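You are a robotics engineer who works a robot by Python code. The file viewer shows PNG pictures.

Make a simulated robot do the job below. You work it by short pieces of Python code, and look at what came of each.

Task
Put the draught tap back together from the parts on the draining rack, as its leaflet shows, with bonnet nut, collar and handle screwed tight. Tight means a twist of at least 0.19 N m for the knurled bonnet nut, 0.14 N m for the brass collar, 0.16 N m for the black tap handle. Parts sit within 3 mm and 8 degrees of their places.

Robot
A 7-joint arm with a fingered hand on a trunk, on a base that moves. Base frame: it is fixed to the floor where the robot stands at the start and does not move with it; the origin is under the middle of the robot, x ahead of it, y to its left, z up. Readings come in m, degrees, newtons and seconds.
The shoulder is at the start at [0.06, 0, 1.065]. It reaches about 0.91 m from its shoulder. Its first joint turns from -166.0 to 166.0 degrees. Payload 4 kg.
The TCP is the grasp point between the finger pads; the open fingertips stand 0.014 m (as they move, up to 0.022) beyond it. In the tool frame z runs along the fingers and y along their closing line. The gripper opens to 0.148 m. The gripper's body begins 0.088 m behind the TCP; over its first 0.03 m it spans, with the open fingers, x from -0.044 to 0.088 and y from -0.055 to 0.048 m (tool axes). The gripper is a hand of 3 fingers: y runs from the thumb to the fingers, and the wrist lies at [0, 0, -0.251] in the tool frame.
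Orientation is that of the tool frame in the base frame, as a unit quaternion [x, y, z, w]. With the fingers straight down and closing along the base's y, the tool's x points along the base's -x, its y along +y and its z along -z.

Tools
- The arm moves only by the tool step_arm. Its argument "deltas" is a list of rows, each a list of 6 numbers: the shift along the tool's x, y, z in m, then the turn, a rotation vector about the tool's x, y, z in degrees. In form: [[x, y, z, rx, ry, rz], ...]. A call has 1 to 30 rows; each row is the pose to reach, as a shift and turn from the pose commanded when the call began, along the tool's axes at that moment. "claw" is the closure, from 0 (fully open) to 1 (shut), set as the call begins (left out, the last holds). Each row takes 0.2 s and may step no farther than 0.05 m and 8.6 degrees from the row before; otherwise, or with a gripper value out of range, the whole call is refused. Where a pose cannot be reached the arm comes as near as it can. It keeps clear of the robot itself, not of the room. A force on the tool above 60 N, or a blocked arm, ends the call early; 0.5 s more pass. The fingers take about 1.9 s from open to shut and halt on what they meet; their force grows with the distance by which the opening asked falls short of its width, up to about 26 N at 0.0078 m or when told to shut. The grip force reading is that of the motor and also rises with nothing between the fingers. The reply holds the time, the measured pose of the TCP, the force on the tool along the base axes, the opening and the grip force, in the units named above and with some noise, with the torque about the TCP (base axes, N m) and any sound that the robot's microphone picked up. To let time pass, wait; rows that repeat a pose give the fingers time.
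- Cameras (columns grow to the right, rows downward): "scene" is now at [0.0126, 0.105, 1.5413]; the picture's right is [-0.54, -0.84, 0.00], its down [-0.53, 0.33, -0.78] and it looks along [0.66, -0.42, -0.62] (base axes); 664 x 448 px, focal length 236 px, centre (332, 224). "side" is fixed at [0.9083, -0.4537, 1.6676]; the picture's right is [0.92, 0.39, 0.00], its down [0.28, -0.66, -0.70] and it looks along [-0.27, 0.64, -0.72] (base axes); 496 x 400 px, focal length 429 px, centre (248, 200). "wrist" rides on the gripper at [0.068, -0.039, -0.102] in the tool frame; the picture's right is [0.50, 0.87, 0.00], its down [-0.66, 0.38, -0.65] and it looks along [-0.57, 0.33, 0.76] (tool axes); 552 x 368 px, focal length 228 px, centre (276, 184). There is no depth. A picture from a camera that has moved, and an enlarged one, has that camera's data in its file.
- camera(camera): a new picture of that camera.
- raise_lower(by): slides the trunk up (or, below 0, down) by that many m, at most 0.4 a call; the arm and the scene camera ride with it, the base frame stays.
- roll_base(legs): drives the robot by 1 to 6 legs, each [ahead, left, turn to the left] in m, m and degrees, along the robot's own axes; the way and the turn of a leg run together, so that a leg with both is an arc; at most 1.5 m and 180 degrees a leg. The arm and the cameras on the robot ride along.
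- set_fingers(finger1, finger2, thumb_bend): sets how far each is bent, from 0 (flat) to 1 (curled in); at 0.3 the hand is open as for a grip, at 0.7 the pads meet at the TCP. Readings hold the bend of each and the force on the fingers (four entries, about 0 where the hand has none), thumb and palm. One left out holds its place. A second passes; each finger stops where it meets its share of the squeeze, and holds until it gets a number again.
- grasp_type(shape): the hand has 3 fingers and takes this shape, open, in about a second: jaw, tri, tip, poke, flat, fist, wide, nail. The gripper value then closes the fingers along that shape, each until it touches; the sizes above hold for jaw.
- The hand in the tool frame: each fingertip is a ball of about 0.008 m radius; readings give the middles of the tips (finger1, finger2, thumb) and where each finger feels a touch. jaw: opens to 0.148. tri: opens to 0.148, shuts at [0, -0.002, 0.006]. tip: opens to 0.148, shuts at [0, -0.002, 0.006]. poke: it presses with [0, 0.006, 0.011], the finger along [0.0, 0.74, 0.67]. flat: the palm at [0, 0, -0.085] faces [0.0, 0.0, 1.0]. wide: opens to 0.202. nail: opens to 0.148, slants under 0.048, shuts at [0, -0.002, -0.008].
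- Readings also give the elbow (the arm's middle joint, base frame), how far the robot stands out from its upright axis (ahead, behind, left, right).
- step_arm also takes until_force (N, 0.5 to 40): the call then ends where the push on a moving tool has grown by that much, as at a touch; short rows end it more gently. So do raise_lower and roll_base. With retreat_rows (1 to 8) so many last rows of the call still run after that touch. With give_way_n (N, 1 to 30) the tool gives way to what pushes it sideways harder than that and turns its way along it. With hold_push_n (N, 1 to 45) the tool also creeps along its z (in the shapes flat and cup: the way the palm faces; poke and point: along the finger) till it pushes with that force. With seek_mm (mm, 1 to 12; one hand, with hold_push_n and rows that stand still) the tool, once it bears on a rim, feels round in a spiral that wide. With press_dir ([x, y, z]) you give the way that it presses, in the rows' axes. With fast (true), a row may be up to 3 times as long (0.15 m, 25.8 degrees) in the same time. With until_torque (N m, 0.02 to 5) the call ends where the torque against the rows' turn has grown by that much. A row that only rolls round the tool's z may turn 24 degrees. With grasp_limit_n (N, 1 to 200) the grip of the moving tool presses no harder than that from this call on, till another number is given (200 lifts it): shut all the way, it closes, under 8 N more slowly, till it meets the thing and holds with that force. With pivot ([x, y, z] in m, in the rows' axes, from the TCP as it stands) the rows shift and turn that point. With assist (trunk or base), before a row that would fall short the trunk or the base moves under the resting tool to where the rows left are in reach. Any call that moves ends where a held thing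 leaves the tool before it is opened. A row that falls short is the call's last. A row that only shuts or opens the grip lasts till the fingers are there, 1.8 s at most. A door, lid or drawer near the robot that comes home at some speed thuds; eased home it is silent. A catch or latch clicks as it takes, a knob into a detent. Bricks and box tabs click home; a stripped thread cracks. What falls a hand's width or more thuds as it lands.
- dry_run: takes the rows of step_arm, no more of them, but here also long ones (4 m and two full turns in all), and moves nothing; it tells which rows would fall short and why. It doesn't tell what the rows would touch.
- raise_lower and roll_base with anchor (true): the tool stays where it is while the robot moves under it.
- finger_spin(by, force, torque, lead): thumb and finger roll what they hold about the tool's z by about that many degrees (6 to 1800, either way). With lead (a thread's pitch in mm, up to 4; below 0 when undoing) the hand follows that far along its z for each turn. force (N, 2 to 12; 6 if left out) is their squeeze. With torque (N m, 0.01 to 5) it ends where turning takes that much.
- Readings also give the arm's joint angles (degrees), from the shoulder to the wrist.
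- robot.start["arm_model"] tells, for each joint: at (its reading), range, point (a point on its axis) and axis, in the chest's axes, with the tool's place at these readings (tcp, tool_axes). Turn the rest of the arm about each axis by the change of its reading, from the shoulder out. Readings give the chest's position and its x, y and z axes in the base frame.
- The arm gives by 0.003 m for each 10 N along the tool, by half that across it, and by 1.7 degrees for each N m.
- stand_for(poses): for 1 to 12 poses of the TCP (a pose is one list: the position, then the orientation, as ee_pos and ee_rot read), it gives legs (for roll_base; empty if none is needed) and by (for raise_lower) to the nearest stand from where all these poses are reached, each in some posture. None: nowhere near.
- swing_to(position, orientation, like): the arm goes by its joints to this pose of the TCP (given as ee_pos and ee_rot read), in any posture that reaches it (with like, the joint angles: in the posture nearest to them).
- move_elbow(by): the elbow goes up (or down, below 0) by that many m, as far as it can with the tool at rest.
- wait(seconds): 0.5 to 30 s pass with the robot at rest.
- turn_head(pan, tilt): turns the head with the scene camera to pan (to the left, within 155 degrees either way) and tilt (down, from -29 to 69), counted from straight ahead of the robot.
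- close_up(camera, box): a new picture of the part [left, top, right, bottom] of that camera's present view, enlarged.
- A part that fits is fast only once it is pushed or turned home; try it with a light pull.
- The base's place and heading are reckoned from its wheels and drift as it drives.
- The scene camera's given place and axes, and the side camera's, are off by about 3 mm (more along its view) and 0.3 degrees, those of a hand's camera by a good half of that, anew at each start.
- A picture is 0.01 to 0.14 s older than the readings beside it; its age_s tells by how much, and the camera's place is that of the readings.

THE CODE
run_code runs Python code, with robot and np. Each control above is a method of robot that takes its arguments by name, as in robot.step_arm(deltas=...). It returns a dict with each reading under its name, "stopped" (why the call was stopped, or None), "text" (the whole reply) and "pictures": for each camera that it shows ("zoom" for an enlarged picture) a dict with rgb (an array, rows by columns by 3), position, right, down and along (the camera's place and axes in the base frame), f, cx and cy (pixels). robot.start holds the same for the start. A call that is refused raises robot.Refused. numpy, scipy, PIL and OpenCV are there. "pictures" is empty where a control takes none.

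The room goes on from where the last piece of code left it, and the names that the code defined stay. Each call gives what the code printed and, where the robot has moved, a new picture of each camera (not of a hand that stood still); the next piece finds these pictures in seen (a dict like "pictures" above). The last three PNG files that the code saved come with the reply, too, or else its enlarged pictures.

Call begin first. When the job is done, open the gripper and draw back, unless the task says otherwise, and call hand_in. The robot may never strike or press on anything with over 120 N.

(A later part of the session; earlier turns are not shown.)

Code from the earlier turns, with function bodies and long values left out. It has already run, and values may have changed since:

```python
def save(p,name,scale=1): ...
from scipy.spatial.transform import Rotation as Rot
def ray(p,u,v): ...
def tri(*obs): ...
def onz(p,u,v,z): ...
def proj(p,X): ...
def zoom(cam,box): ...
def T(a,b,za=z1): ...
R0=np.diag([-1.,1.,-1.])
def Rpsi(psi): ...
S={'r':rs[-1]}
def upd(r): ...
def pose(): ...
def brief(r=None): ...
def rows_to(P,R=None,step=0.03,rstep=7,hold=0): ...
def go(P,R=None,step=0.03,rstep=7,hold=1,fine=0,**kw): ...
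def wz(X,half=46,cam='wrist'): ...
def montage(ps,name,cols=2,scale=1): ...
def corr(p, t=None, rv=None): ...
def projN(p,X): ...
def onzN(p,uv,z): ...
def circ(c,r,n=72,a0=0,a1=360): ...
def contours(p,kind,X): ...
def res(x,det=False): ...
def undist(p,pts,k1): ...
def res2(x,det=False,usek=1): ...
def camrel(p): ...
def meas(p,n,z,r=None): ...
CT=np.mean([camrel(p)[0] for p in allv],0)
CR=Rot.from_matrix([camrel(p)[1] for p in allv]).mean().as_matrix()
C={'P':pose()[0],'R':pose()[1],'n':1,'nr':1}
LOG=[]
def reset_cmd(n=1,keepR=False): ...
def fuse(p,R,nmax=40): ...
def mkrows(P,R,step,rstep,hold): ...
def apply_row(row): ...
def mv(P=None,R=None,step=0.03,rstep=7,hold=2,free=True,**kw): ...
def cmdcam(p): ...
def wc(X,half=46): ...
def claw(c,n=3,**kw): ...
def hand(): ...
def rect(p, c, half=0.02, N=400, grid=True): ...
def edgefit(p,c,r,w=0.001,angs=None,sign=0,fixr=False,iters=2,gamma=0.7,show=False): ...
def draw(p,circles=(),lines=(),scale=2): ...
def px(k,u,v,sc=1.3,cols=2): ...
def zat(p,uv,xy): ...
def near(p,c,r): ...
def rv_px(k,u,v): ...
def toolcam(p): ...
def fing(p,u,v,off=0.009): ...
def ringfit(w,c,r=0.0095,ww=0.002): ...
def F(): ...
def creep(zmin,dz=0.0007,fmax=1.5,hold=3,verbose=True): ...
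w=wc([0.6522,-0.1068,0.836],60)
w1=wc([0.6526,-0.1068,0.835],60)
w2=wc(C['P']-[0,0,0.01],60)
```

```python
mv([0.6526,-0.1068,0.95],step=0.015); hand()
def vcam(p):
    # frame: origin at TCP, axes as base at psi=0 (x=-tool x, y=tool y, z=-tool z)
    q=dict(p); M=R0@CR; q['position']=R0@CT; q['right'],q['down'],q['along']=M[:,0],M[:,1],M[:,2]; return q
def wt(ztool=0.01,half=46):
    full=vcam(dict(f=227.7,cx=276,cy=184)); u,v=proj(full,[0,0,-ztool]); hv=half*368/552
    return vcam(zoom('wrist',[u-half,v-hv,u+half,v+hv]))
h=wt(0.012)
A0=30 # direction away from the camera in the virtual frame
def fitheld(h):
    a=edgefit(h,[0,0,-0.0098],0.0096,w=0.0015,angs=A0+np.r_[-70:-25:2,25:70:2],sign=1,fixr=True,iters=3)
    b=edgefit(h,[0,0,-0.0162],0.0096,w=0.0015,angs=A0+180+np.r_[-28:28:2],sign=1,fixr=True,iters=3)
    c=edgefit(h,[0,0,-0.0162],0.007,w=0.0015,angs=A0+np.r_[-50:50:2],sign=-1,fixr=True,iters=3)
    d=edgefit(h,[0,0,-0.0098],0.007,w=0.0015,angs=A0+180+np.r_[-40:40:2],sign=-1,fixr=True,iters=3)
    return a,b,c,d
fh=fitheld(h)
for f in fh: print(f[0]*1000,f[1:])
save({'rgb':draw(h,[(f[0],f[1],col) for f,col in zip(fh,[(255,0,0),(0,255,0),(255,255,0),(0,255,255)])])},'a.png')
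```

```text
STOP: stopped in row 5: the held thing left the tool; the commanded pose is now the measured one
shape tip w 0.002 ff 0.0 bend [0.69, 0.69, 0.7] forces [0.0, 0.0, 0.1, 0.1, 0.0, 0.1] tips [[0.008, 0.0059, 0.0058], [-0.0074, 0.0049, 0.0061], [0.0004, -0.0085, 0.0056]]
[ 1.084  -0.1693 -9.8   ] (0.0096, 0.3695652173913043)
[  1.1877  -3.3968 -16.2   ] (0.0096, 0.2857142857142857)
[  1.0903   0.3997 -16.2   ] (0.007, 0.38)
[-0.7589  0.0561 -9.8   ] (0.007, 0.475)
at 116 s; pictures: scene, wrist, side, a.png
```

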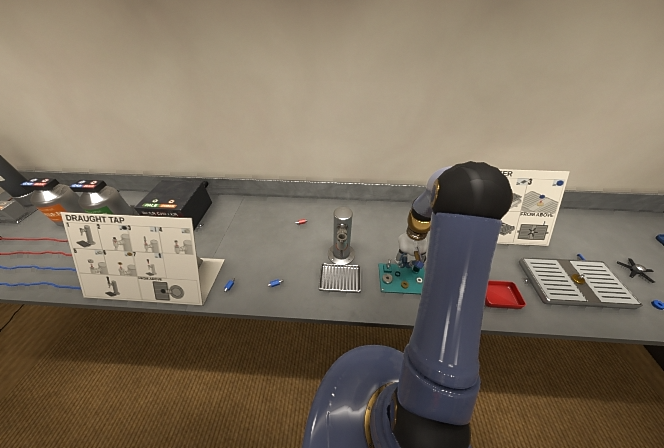

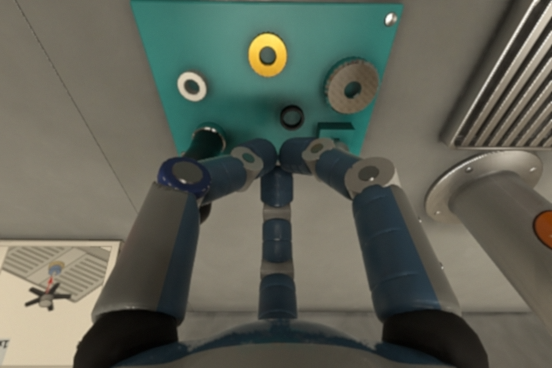

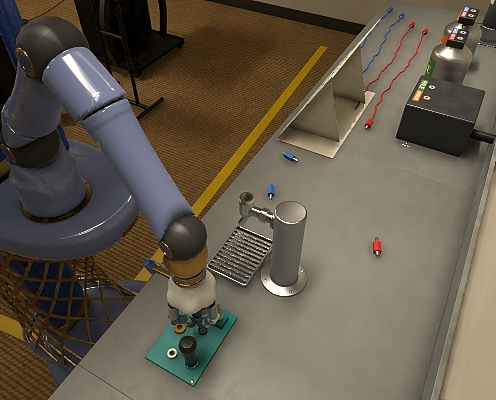

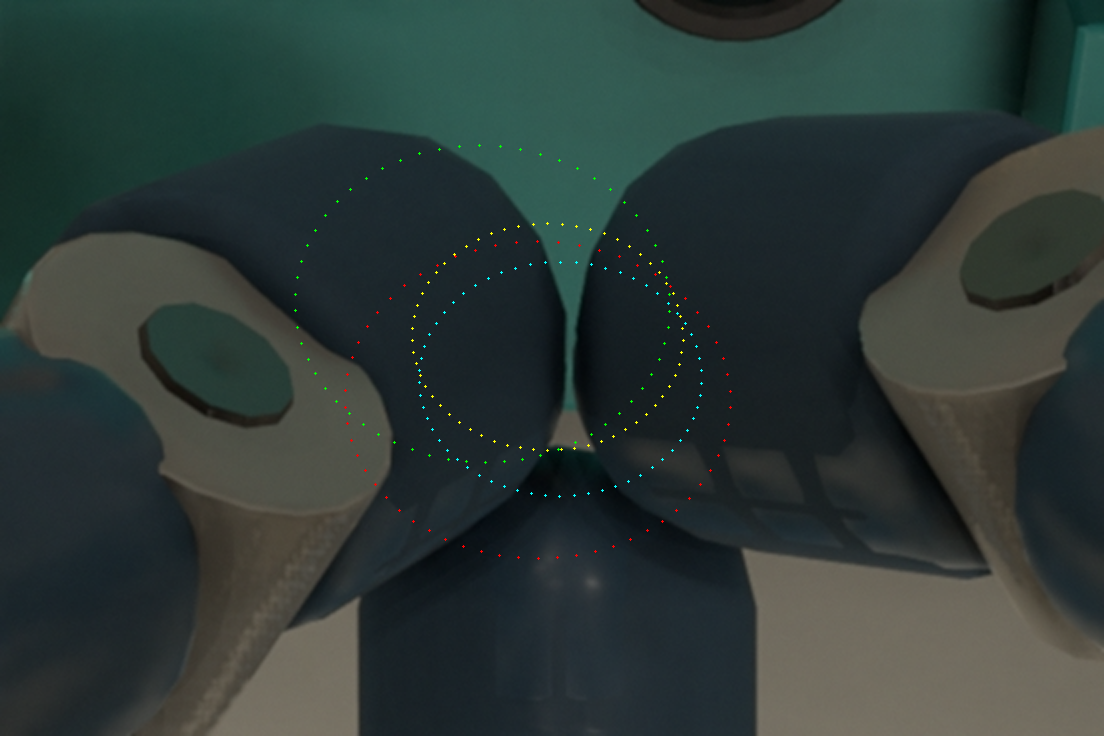

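```python
brief()
mv([0.6526,-0.1068,0.95],Rpsi(-35),step=0.015)
claw(0.3)
wb=wc([0.653,-0.097,0.835]); print(ringfit(wb,[0.653,-0.097,0.8347],ww=0.003))
mv([0.6328,-0.0507,0.95],Rpsi(12)); brief()
wn=wc([0.6328,-0.0507,0.841],60); wb2=wc([0.653,-0.097,0.835]);print(ringfit(wb2,[0.653,-0.097,0.8347],ww=0.003))
print(edgefit(wn,[0.6328,-0.0507,0.841],0.006,w=0.002))
montage([rect(wb,[0.653,-0.097,0.8347],0.015),rect(wb2,[0.653,-0.097,0.8347],0.015),rect(wn,[0.6328,-0.0507,0.841],0.03)],'a.png',3,1.1)
```

```text
t 116.4 pos [0.6519, -0.1061, 0.9044] psi -35.3 zax [-0.003 -0.001 -1.   ] F [0.4, 0.6, -0.1] T [0.0, -0.04, 0.01] w 0.002 ff 0.0 stop stopped in row 5: the held thing left the tool; the commanded pose is now the measured one
large dev [ 0.001  -0.0022 -0.0039]
(array([ 0.655 , -0.0935,  0.8347]), np.float64(0.00971878765661979), 0.3508771929824561)
t 121.8 pos [0.6322, -0.0505, 0.9497] psi 11.7 zax [ 0.004 -0.002 -1.   ] F [-0.06, 0.11, -0.15] T [0.01, 0.03, 0.01] w 0.1015 ff 0.1 stop None
(array([ 0.6551, -0.0941,  0.8347]), np.float64(0.00848111647818914), 0.47368421052631576)
(array([ 0.6327, -0.05  ,  0.841 ]), np.float64(0.006113388506938496), 0.7555555555555555)
at 122 s; pictures: scene, wrist, side, a.png
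```

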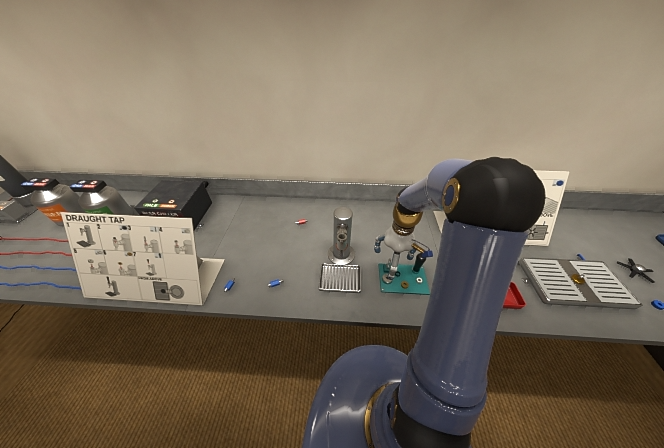

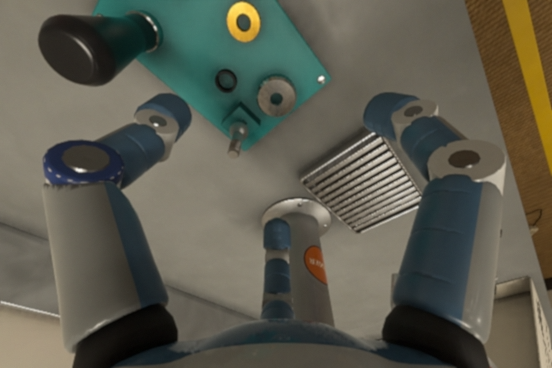

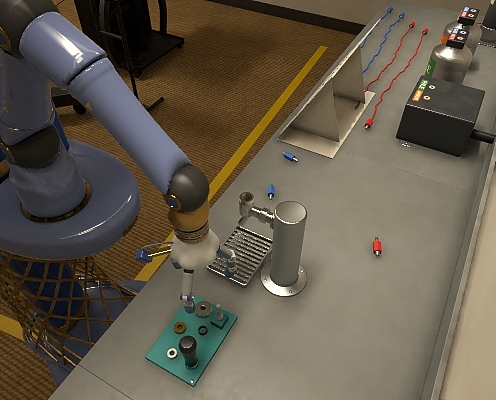

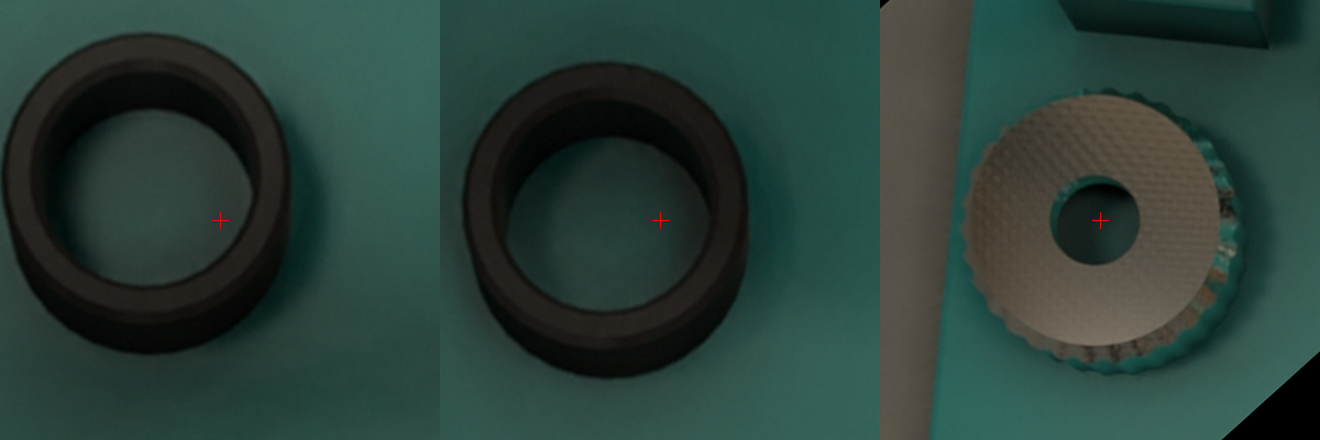

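```python
claw(0.675); hand()
mv([0.6327,-0.050,0.90],Rpsi(8),step=0.02)
mv([0.6327,-0.050,0.862],Rpsi(8),step=0.01,until_force=3); brief()
wn=wc([0.6327,-0.050,0.841],70); f=edgefit(wn,[0.6327,-0.050,0.841],0.006,w=0.002); print(f)
montage([rect(wn,[0.6327,-0.050,0.841],0.03),wn],'a.png',2,1.3)
```

```text
shape tip w 0.0479 ff 0.0 bend [0.57, 0.58, 0.57] forces [0.0, 0.1, 0.0, 0.1, 0.0, 0.0] tips [[0.0269, 0.0159, 0.0045], [-0.0269, 0.0157, 0.0064], [0.0007, -0.0323, 0.006]]
large dev [-0.0028  0.0009 -0.0033]
t 127.0 pos [0.6312, -0.0496, 0.859] psi 8.1 zax [-0.004 -0.    -1.   ] F [-0.06, -0.08, -0.12] T [0.03, -0.01, -0.01] w 0.0477 ff 0.0 stop None
(array([ 0.6352, -0.0502,  0.841 ]), np.float64(0.006250063080104347), 0.8333333333333334)
at 127 s; pictures: scene, wrist, side, a.png
```

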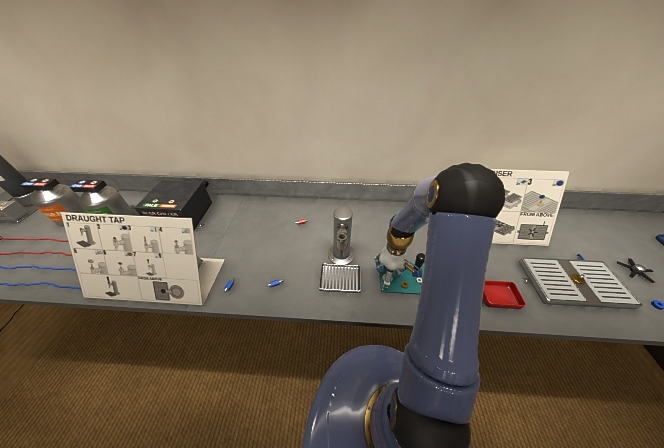

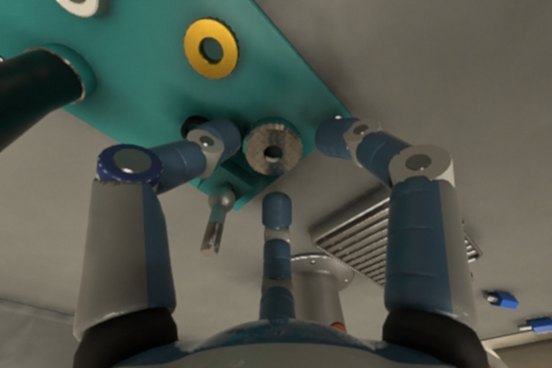

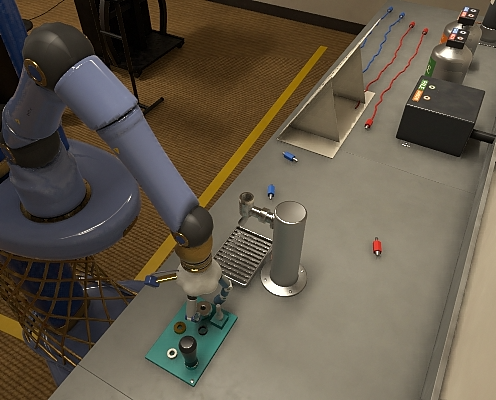

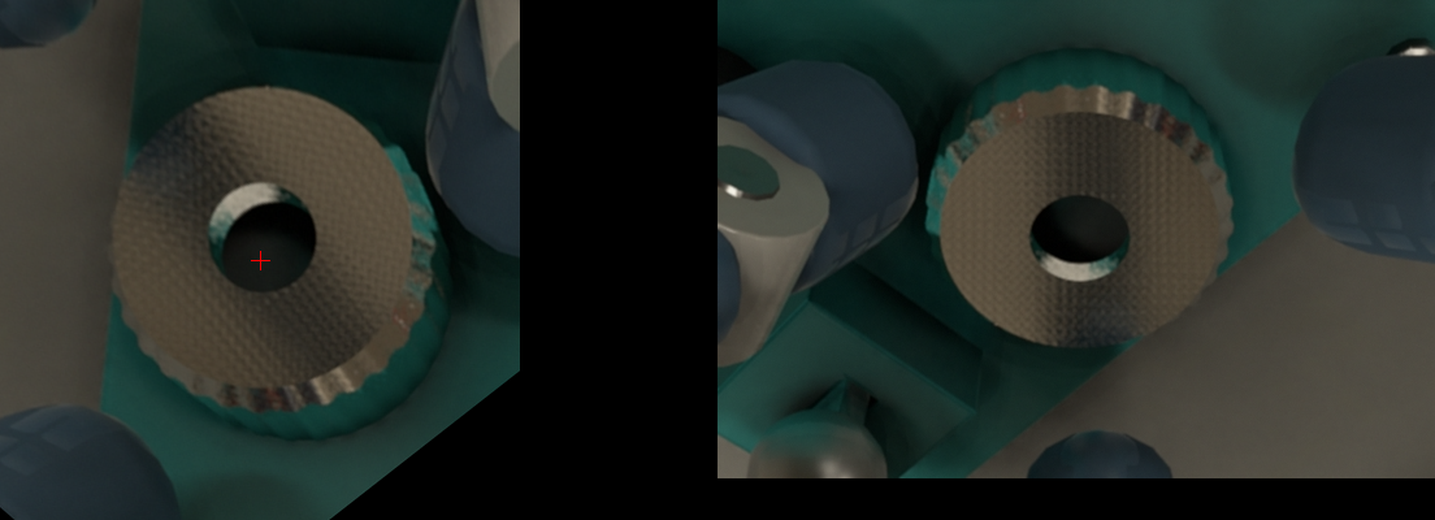

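```python
def fuse(p,R,nmax=8):
    e=p-C['P']; er=Rot.from_matrix(R@C['R'].T).as_rotvec()
    LOG.append(np.r_[C['P'],e*1000,np.degrees(er)])
    C['n']=min(C['n']+1,nmax); C['nr']=min(C['nr']+1,12)
    C['P']=C['P']+e/C['n']; C['R']=Rot.from_rotvec(er/C['nr']).as_matrix()@C['R']
    return e,er
def mv(P=None,R=None,step=0.03,rstep=7,hold=2,free=True,**kw):
    P=C['P'].copy() if P is None else np.array(P,float)
    R=C['R'].copy() if R is None else R
    while True:
        rows=mkrows(P,R,step,rstep,hold); last=len(rows)<=30
        if not last: rows=rows[:24]
        r=upd(robot.step_arm(deltas=rows,**kw))
        if r['stopped']:
            print('STOP:',r['stopped']); reset_cmd(n=0,keepR=np.abs(np.array(rows[-1][3:])).max()<1); return r
        apply_row(rows[-1])
        if last: break
    p,Rm=pose()
    if free:
        if np.linalg.norm(p-C['P'])>0.0035: print('large dev',p-C['P']); C['n']=min(C['n'],1)
        fuse(p,Rm)
    return r
def campose():
    p=robot.camera(camera='wrist')['pictures']['wrist']
    M=np.array([p['right'],p['down'],p['along']]).T; R=Rot.from_matrix(M@CR.T).as_matrix()
    return p['position']-R@CT,R
print(campose()[0],pose()[0],C['P'])
C['P']=(campose()[0]+pose()[0])/2; C['n']=2
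wn2=cmdcam(wn); f=edgefit(wn2,[0.633,-0.051,0.841],0.0061,w=0.002); print(f)
mv([f[0][0],f[0][1],0.852],Rpsi(8),step=0.005); brief()
creep(0.8448,dz=0.0015,fmax=1.0)
wn=wc([0.6327,-0.050,0.841],70); f=edgefit(wn,[0.6327,-0.050,0.841],0.006,w=0.002); print(f,C['P']); save(wn,'a.png',1.5)
```

```text
[ 0.6309 -0.0482  0.8583] [ 0.6312 -0.0496  0.859 ] [ 0.6322 -0.0499  0.861 ]
(array([ 0.6328, -0.0502,  0.841 ]), np.float64(0.006131677098887431), 0.8444444444444444)
large dev [0.0035 0.0001 0.0016]
t 128.2 pos [0.6363, -0.0501, 0.8536] psi 8.1 zax [-0.004 -0.    -1.   ] F [0.13, -0.45, -0.31] T [-0.01, 0.0, 0.01] w 0.0477 ff 0.1 stop None
z 0.8513 [0.6347, -0.0504, 0.8522] [-0.2   0.19  0.1 ] [0.0, 0.0, 0.0, 0.1, 0.1, 0.0] 0.0477
z 0.8498 [0.6338, -0.0504, 0.8507] [-0.1   0.2   0.03] [0.1, 0.0, 0.1, 0.0, 0.1, 0.0] 0.0477
z 0.8483 [0.6332, -0.0485, 0.8489] [-0.23  0.03 -0.02] [0.0, 0.0, 0.1, 0.1, 0.0, 0.0] 0.0477
z 0.8468 [0.6319, -0.0492, 0.8484] [0.01 0.19 0.06] [0.0, 0.0, 0.0, 0.1, 0.1, 0.0] 0.0477
z 0.8453 [0.633, -0.0506, 0.8464] [ 0.21 -0.05  0.03] [0.0, 0.1, 0.0, 0.0, 0.0, 0.0] 0.0477
z 0.8448 [0.6349, -0.0513, 0.8445] [-0.19 -0.08 -0.13] [0.0, 0.0, 0.1, 0.0, 0.0, 0.0] 0.0477
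(array([ 0.6329, -0.0497,  0.841 ]), np.float64(0.004882750559304548), 0.32222222222222224) [ 0.6346 -0.0502  0.8448]
at 134 s; pictures: scene, wrist, side, a.png
```

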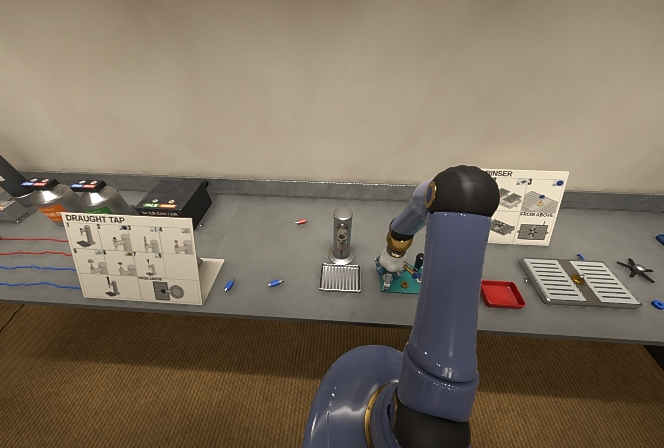

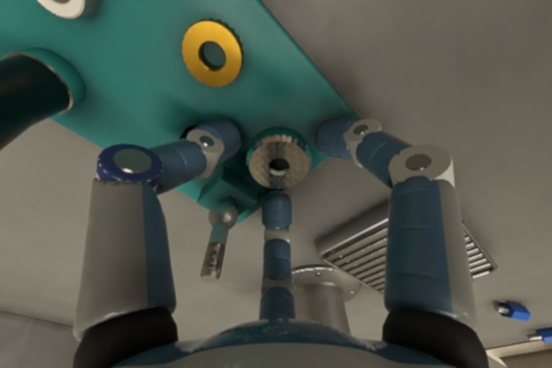

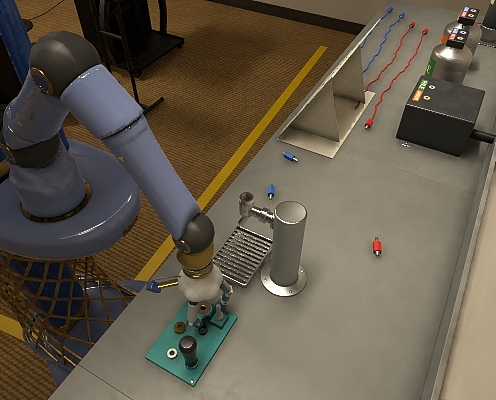

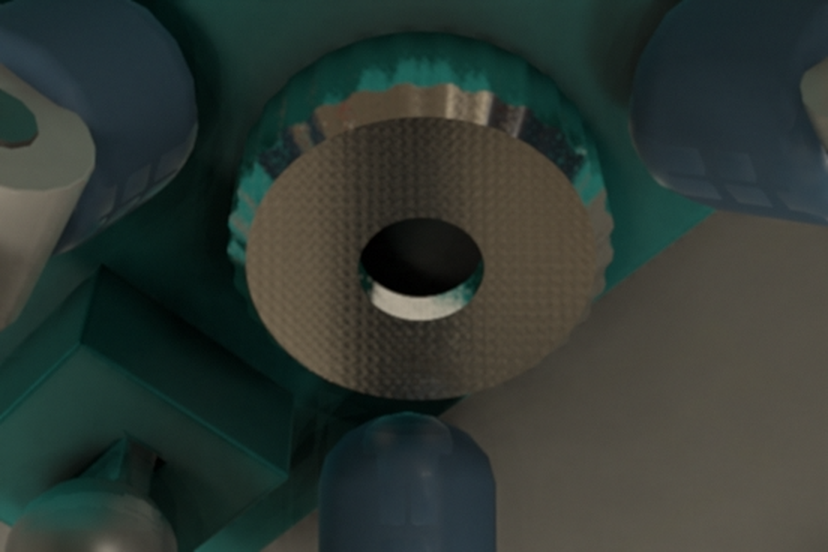

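```python
mv([0.6335,-0.0502,0.8438],free=False); brief()
claw(1.0,n=8,grasp_limit_n=4); hand(); brief(); print(S['r'].get('touch'))
h1=wt(0.004,70)
mv(C['P']+[0,0,0.006],step=0.003); hand(); print(S['r'].get('touch'))
upd(robot.wait(seconds=3)); hand(); print(S['r'].get('touch'))
h2=wt(0.004,70)
montage([h1,h2],'a.png',2,1.3)
```

```text
t 134.3 pos [0.6337, -0.0497, 0.8449] psi 8.1 zax [-0.004 -0.    -1.   ] F [-0.08, 0.34, 0.42] T [0.03, 0.0, -0.01] w 0.0477 ff 0.0 stop None
shape tip w 0.0336 ff 3.9 bend [0.61, 0.61, 0.61] forces [3.7, 3.9, 0.1, 0.0, 3.5, 0.1] tips [[0.0224, 0.0119, 0.0063], [-0.0202, 0.0119, 0.0066], [0.0003, -0.0245, 0.0064]]
t 136.5 pos [0.6331, -0.0499, 0.8435] psi 8.1 zax [-0.004 -0.    -1.   ] F [-0.17, 0.11, 0.58] T [-0.02, 0.0, -0.04] w 0.0336 ff 3.9 stop None
[[0.0165, 0.0098, 0.0061], [-0.016, 0.0085, 0.0061], [-0.0003, -0.0182, 0.0061]]
shape tip w 0.0332 ff 3.8 bend [0.62, 0.62, 0.61] forces [2.1, 2.6, 0.0, 0.0, 2.3, 0.0] tips [[0.0195, 0.0105, 0.0046], [-0.0204, 0.0119, 0.0039], [0.0, -0.0237, 0.0049]]
[[0.015, 0.0093, 0.0074], [-0.0142, 0.0074, 0.0071], [-0.0007, -0.0192, 0.0097]]
shape tip w 0.0325 ff 4.3 bend [0.62, 0.62, 0.61] forces [2.3, 2.8, 0.1, 0.1, 3.0, 0.0] tips [[0.0195, 0.0105, 0.0046], [-0.0204, 0.0119, 0.0039], [0.0, -0.0237, 0.0049]]
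[[0.0149, 0.0095, 0.0075], [-0.0158, 0.0084, 0.0069], [-0.0024, -0.0191, 0.0101]]
at 140 s; pictures: scene, wrist, side, a.png
```

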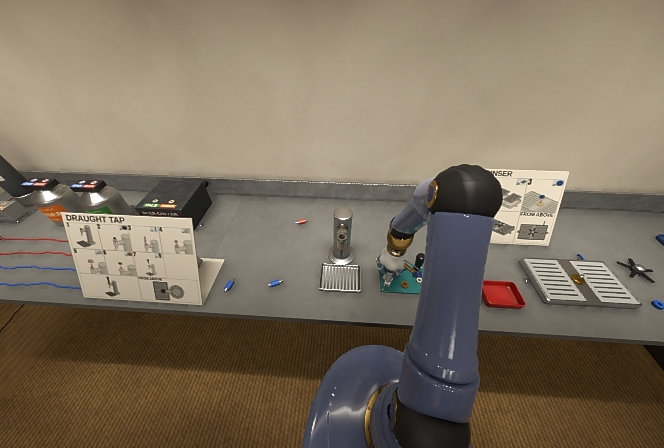

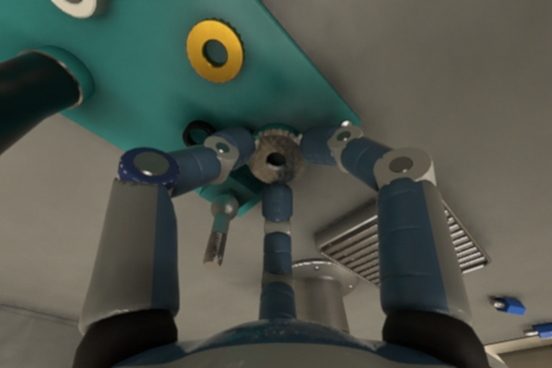

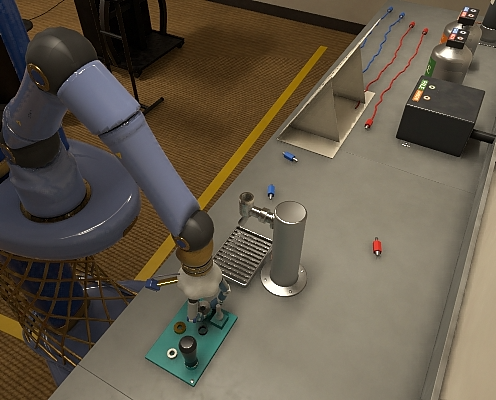

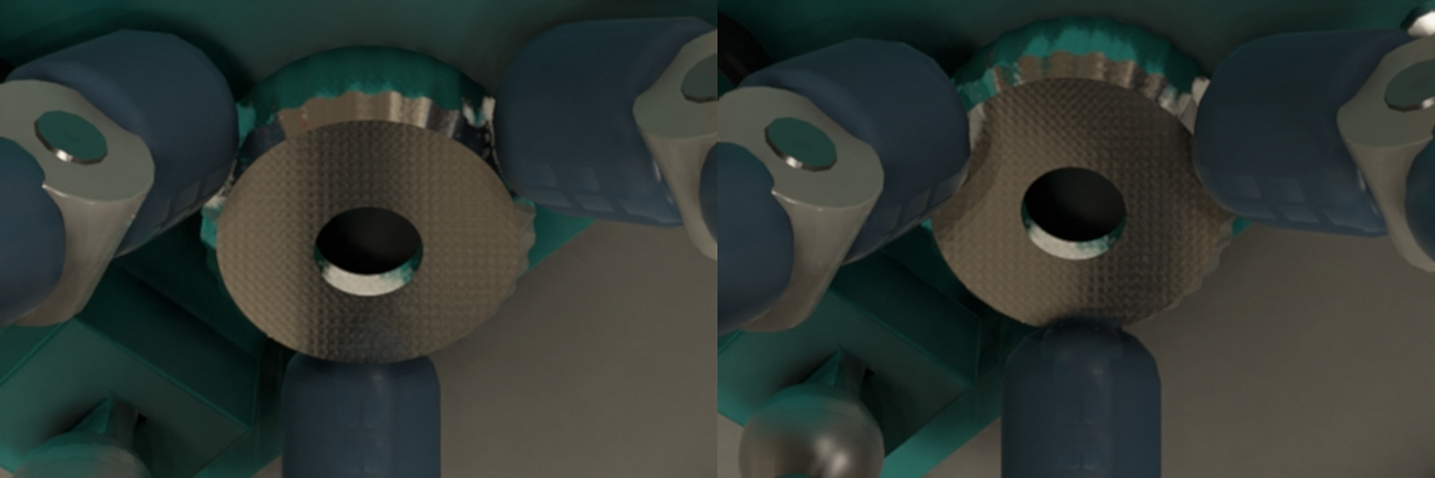

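```python
creep(0.8455,dz=0.0007,fmax=0.8)
z=C['P'][2]
mv([0.607,-0.056,z],step=0.003,free=False); brief(); hand()
claw(0.68,n=4); hand()
mv([0.607,-0.056,0.87],step=0.008); mv([0.607,-0.056,0.95],step=0.02)
mv([0.64,-0.075,0.96],Rpsi(-35)); claw(0.2)
w=wc([0.64,-0.075,0.835],100)
save({'rgb':rect(w,[0.645,-0.08,0.8347],0.06,N=900)},'a.png')
```

```text
z 0.8497 [0.632, -0.0507, 0.8512] [1.25 0.   2.79] [2.4, 2.9, 0.0, 0.0, 4.2, 0.1] 0.0326
t 143.6 pos [0.6073, -0.0567, 0.8531] psi 7.7 zax [ 0.004  0.    -1.   ] F [2.6, 0.25, 7.16] T [-0.01, -0.09, 0.01] w 0.0306 ff 4.2 stop None
shape tip w 0.0306 ff 4.2 bend [0.65, 0.64, 0.62] forces [1.3, 5.9, 0.0, 0.0, 2.4, 0.0] tips [[0.0157, 0.009, 0.0046], [-0.0177, 0.0103, 0.0054], [0.0001, -0.0208, 0.0044]]
shape tip w 0.0481 ff 0.1 bend [0.57, 0.57, 0.57] forces [0.0, 0.0, 0.0, 0.1, 0.1, 0.0] tips [[0.0271, 0.0159, 0.0056], [-0.0267, 0.0156, 0.0066], [-0.0003, -0.0326, 0.0057]]
at 152 s; pictures: scene, wrist, side, a.png
```

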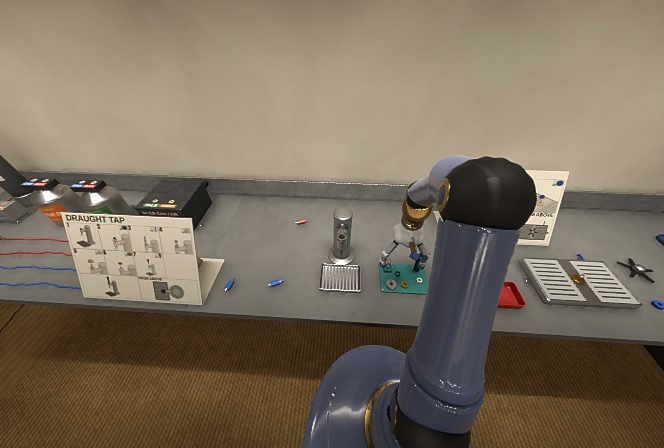

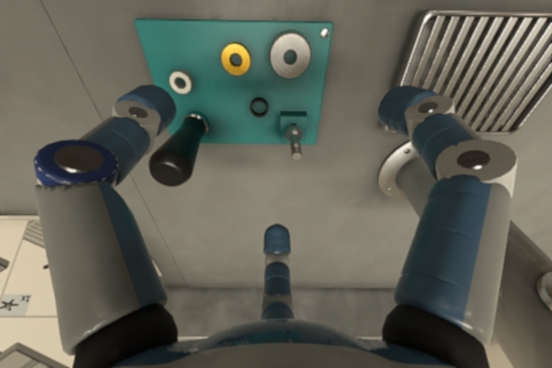

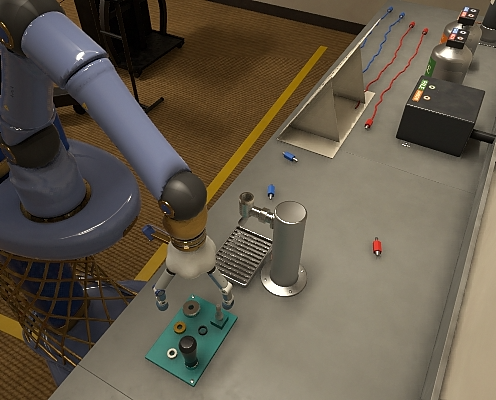

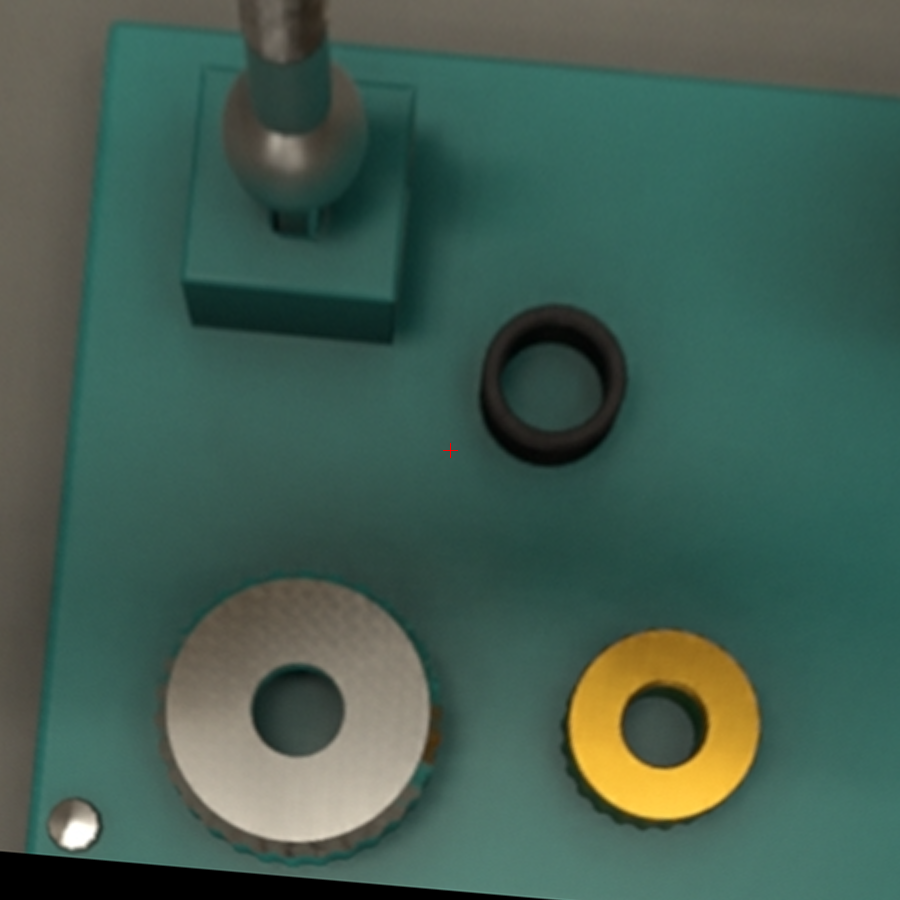

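```python
upd(robot.grasp_type(shape='nail')); claw(0.81); hand()
BK=np.array([0.6548,-0.094,0.8347])
mv([BK[0],BK[1],0.96],Rpsi(-40))
mv([BK[0],BK[1],0.90],Rpsi(-40),step=0.02)
mv([BK[0],BK[1],0.85],Rpsi(-40),step=0.01,until_force=3); brief()
w=wc(BK,60); f=ringfit(w,BK); print(f,C['P'])
montage([rect(w,BK,0.015),w],'a.png',2,1.3)
```

```text
shape nail w 0.0288 ff 0.0 bend [0.67, 0.67, 0.56] forces [0.1, 0.0, 0.0, 0.0, 0.1, 0.0] tips [[0.0185, 0.0105, -0.0089], [-0.0195, 0.0105, -0.0086], [0.0, -0.0216, -0.0084]]
t 160.8 pos [0.6553, -0.0937, 0.8492] psi -40.0 zax [ 0.001  0.004 -1.   ] F [-0.17, -0.09, -0.38] T [-0.01, 0.02, -0.02] w 0.0288 ff 0.2 stop None
(array([ 0.6551, -0.0938,  0.8347]), np.float64(0.009813481093787137), 1.0) [ 0.6549 -0.094   0.8499]
at 161 s; pictures: scene, wrist, side, a.png
```

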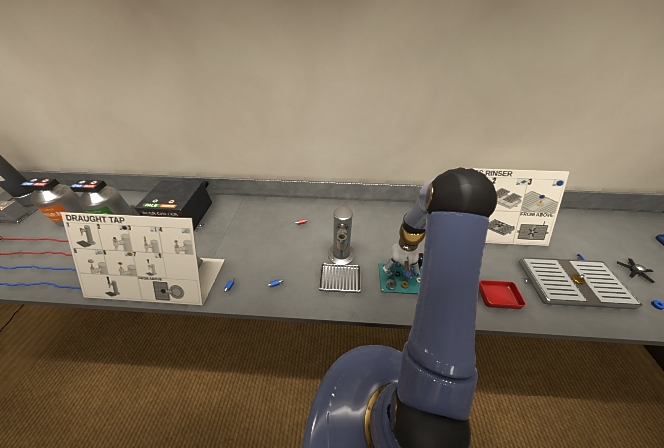

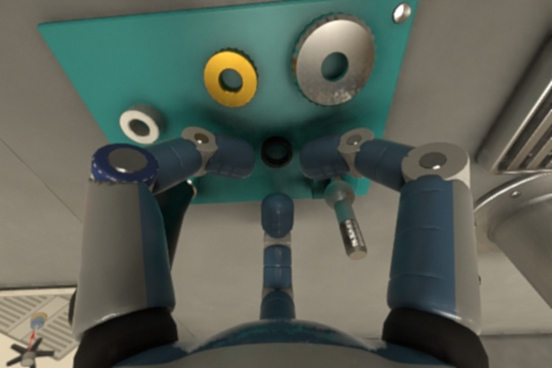

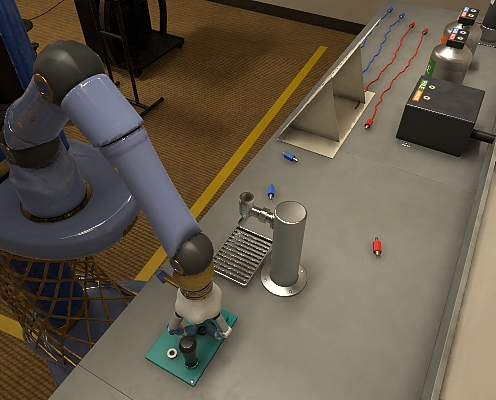

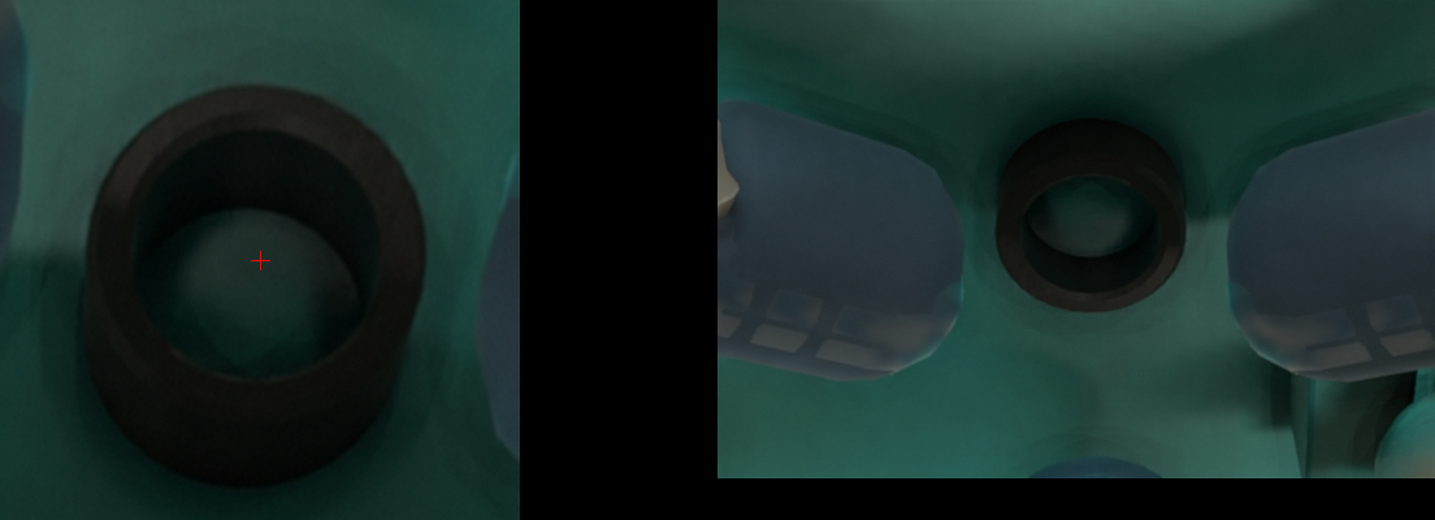

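```python
mv([0.6551,-0.0938,0.836],step=0.003,until_force=2); brief()
creep(0.824,dz=0.001,fmax=2.0)
print(S['r'].get('touch'),S['r']['fingertips'])
h=wt(-0.004,70); save(h,'a.png',1.5)
```

```text
t 162.4 pos [0.6546, -0.0944, 0.8368] psi -40.0 zax [ 0.001  0.004 -1.   ] F [0.2, -0.46, 0.03] T [0.0, -0.01, 0.02] w 0.0288 ff 0.1 stop None
z 0.8351 [0.6563, -0.0942, 0.8345] [-0.15  0.46 -0.45] [0.0, 0.0, 0.0, 0.0, 0.0, 0.0] 0.0288
z 0.8341 [0.6562, -0.0941, 0.8332] [-0.32  0.12  0.23] [0.0, 0.1, 0.0, 0.0, 0.0, 0.1] 0.0288
z 0.8331 [0.6559, -0.0932, 0.8327] [0.09 0.09 0.55] [0.0, 0.0, 0.0, 0.0, 0.0, 0.1] 0.0288
z 0.8321 [0.655, -0.0938, 0.8308] [-0.03  0.08  0.2 ] [0.0, 0.1, 0.0, 0.0, 0.0, 0.0] 0.0288
z 0.8311 [0.6551, -0.0938, 0.8305] [-0.1   0.28  0.23] [0.0, 0.0, 0.0, 0.1, 0.0, 0.0] 0.0288
z 0.8301 [0.6548, -0.0943, 0.8303] [-0.18  0.04 -0.13] [0.2, 0.1, 0.0, 0.0, 0.1, 0.1] 0.0288
z 0.8291 [0.6545, -0.0941, 0.8281] [ 0.18  0.12 -0.11] [0.1, 0.1, 0.0, 0.0, 0.0, 0.1] 0.0288
z 0.8281 [0.6549, -0.094, 0.828] [ 0.06 -0.27  0.56] [0.0, 0.6, 0.1, 0.0, 0.1, 0.0] 0.0288
z 0.8271 [0.6549, -0.0939, 0.8276] [-0.07  0.07  2.27] [1.2, 0.4, 0.0, 0.0, 1.0, 0.0] 0.0289
[[0.0174, 0.0088, 0.0007], [-0.0169, 0.0093, -0.0001], [0.0001, -0.0227, -0.001]] [[0.0185, 0.0105, -0.0089], [-0.0195, 0.0105, -0.0086], [0.0, -0.0216, -0.0084]]
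at 171 s; pictures: scene, wrist, side, a.png
```

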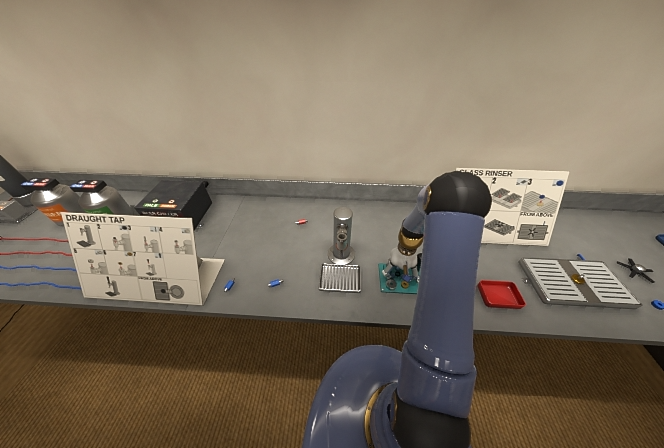

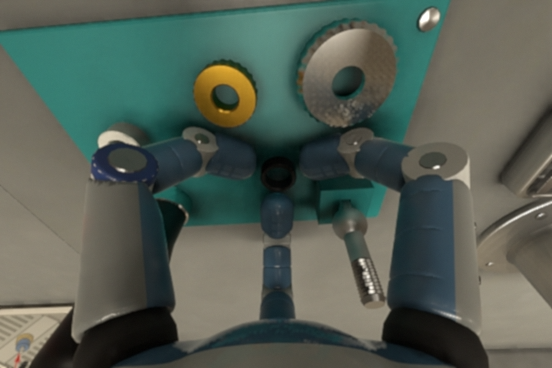

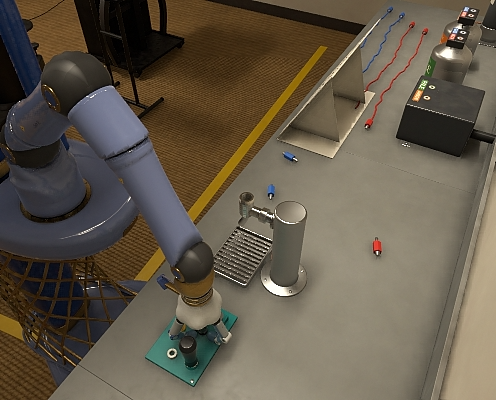

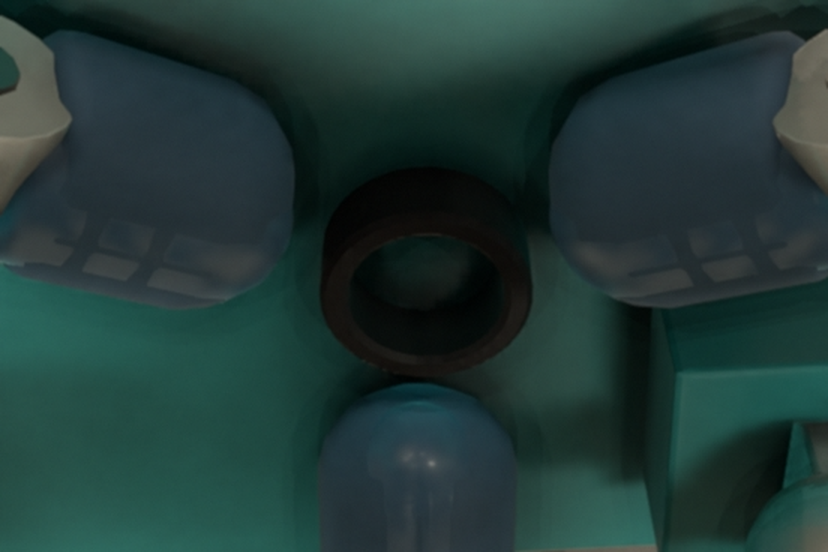

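```python
r=claw(1.0,n=8,grasp_limit_n=5,hold_push_n=3); hand(); brief(); print(r.get('touch'))
C['P'][2]=pose()[0][2]-0.0009; C['n']=2
h1=wt(-0.004,60)
mv(C['P']+[0,0,0.009],step=0.003); hand(); brief(); print(S['r'].get('touch'))
h2=wt(-0.004,60)
upd(robot.wait(seconds=5)); hand(); print(S['r'].get('touch'))
h3=wt(-0.004,60)
montage([h1,h2,h3],'a.png',2,1.3)
```

```text
shape nail w 0.0169 ff 4.9 bend [0.72, 0.72, 0.59] forces [5.1, 3.1, 0.0, 0.0, 5.9, 0.0] tips [[0.013, 0.0083, -0.0092], [-0.0121, 0.0066, -0.0092], [-0.0003, -0.0157, -0.0082]]
t 172.3 pos [0.6547, -0.0939, 0.8262] psi -40.0 zax [ 0.001  0.004 -1.   ] F [-0.24, 0.05, 2.65] T [0.01, 0.02, -0.02] w 0.0169 ff 4.9 stop None
[[0.0105, 0.0059, -0.0073], [-0.0086, 0.004, -0.0091], [0.0013, -0.0136, -0.0059]]
shape nail w 0.0168 ff 5.2 bend [0.72, 0.72, 0.59] forces [3.8, 3.1, 0.0, 0.0, 3.5, 0.1] tips [[0.013, 0.0083, -0.0092], [-0.0121, 0.0066, -0.0092], [-0.0004, -0.016, -0.0073]]
t 173.4 pos [0.6545, -0.0943, 0.8353] psi -40.0 zax [ 0.001  0.004 -1.   ] F [-0.06, -0.01, 0.42] T [-0.01, -0.03, 0.01] w 0.0168 ff 5.2 stop None
[[0.0091, 0.0049, -0.0089], [-0.0081, 0.0042, -0.0094], [0.0013, -0.0099, -0.0085]]
shape nail w 0.0166 ff 5.5 bend [0.72, 0.72, 0.59] forces [4.3, 2.9, 0.0, 0.0, 4.7, 0.0] tips [[0.0142, 0.0078, -0.0086], [-0.0129, 0.0076, -0.0077], [0.0002, -0.0164, -0.0093]]
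[[0.0089, 0.0032, -0.0091], [-0.0079, 0.0035, -0.0082], [0.002, -0.0109, -0.009]]
at 178 s; pictures: scene, wrist, side, a.png
```

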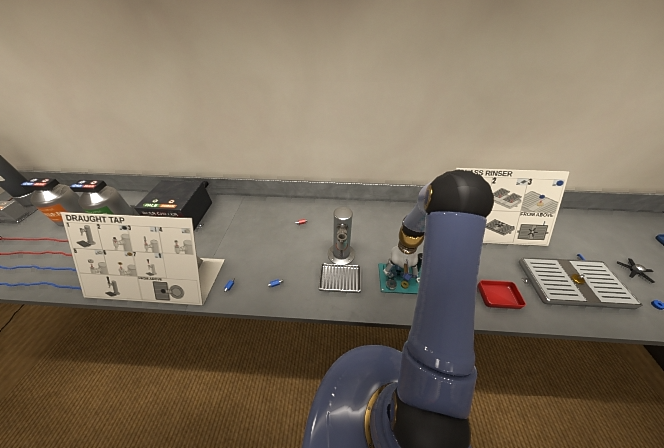

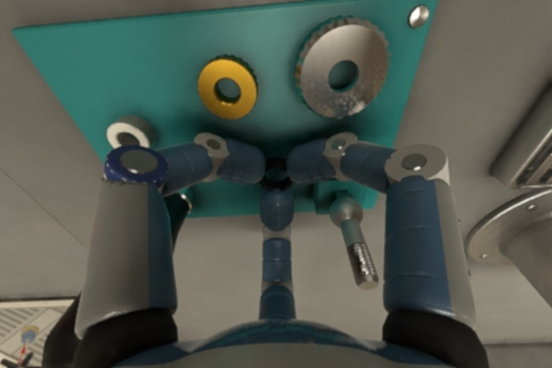

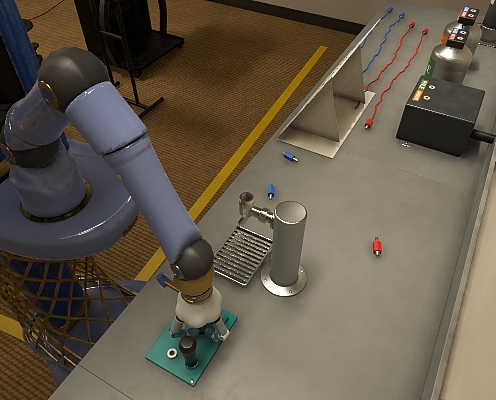

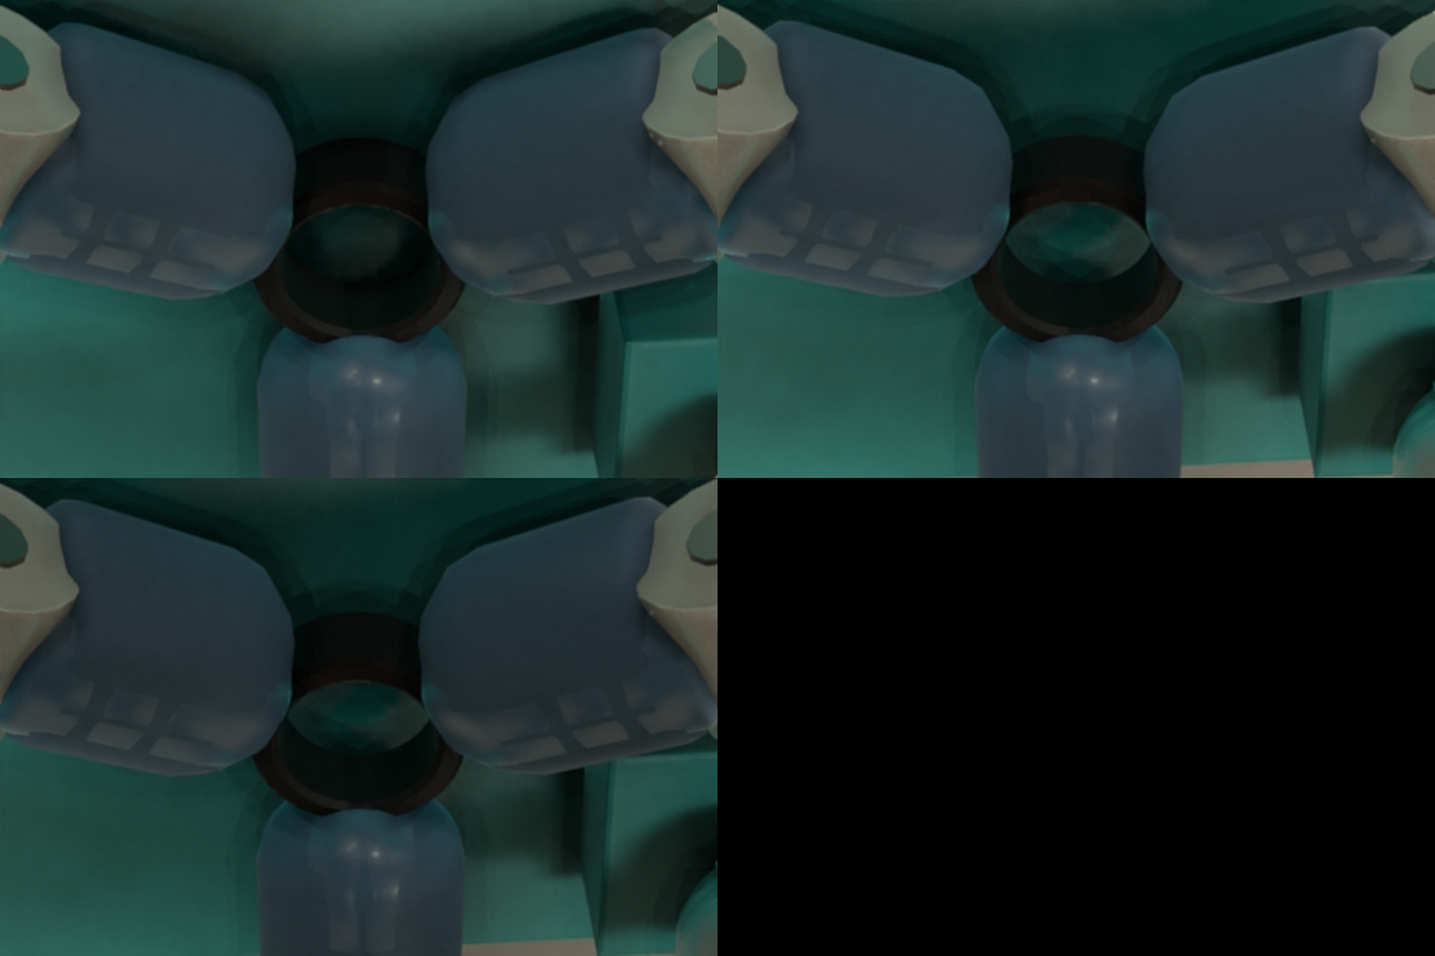

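```python
mv(C['P']+[0,0,0.02],step=0.005); hand(); print(S['r'].get('touch'))
mv([C['P'][0],C['P'][1],0.95],step=0.008); hand(); print(S['r'].get('touch'))
h=wt(-0.005)
def fitheld(h,zt,zb,ro=0.0096,ri=0.007,dark=True):
    s=1 if dark else -1
    a=edgefit(h,[0,0,-zt],ro,w=0.0015,angs=A0+np.r_[-70:-30:2,30:70:2],sign=s,fixr=True,iters=3)
    b=edgefit(h,[0,0,-zb],ro,w=0.0015,angs=A0+180+np.r_[-28:28:2],sign=s,fixr=True,iters=3)
    c=edgefit(h,[0,0,-zb],ri,w=0.0015,angs=A0+np.r_[-44:44:2],sign=-s,fixr=True,iters=3)
    d=edgefit(h,[0,0,-zt],ri,w=0.0015,angs=A0+180+np.r_[-40:40:2],sign=-s,fixr=True,iters=3)
    return a,b,c,d
fh=fitheld(h,-0.0082,-0.0018)
for f in fh: print(f[0]*1000,f[1:])
save({'rgb':draw(h,[(f[0],f[1],col) for f,col in zip(fh,[(255,0,0),(0,255,0),(255,255,0),(0,255,255)])])},'a.png')
```

```text
shape nail w 0.0164 ff 4.8 bend [0.72, 0.72, 0.59] forces [3.9, 3.0, 0.1, 0.0, 4.1, 0.0] tips [[0.0118, 0.0069, -0.0086], [-0.0129, 0.0076, -0.0077], [0.0002, -0.0164, -0.0093]]
[[0.0087, 0.0044, -0.0092], [-0.0077, 0.0033, -0.0081], [0.001, -0.0094, -0.009]]
shape nail w 0.0164 ff 4.8 bend [0.72, 0.72, 0.59] forces [3.8, 3.0, 0.0, 0.0, 3.9, 0.1] tips [[0.0118, 0.0069, -0.0086], [-0.0129, 0.0076, -0.0077], [0.0002, -0.0164, -0.0093]]
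[[0.0089, 0.0039, -0.0091], [-0.0083, 0.003, -0.008], [0.0009, -0.0103, -0.0088]]
[-0.1692 -0.1246  8.2   ] (0.0096, 0.75)
[-0.371  -0.2296  1.8   ] (0.0096, 1.0)
[-0.2941 -0.2131  1.8   ] (0.007, 1.0)
[-0.3389 -0.183   8.2   ] (0.007, 1.0)
at 183 s; pictures: scene, wrist, side, a.png
```

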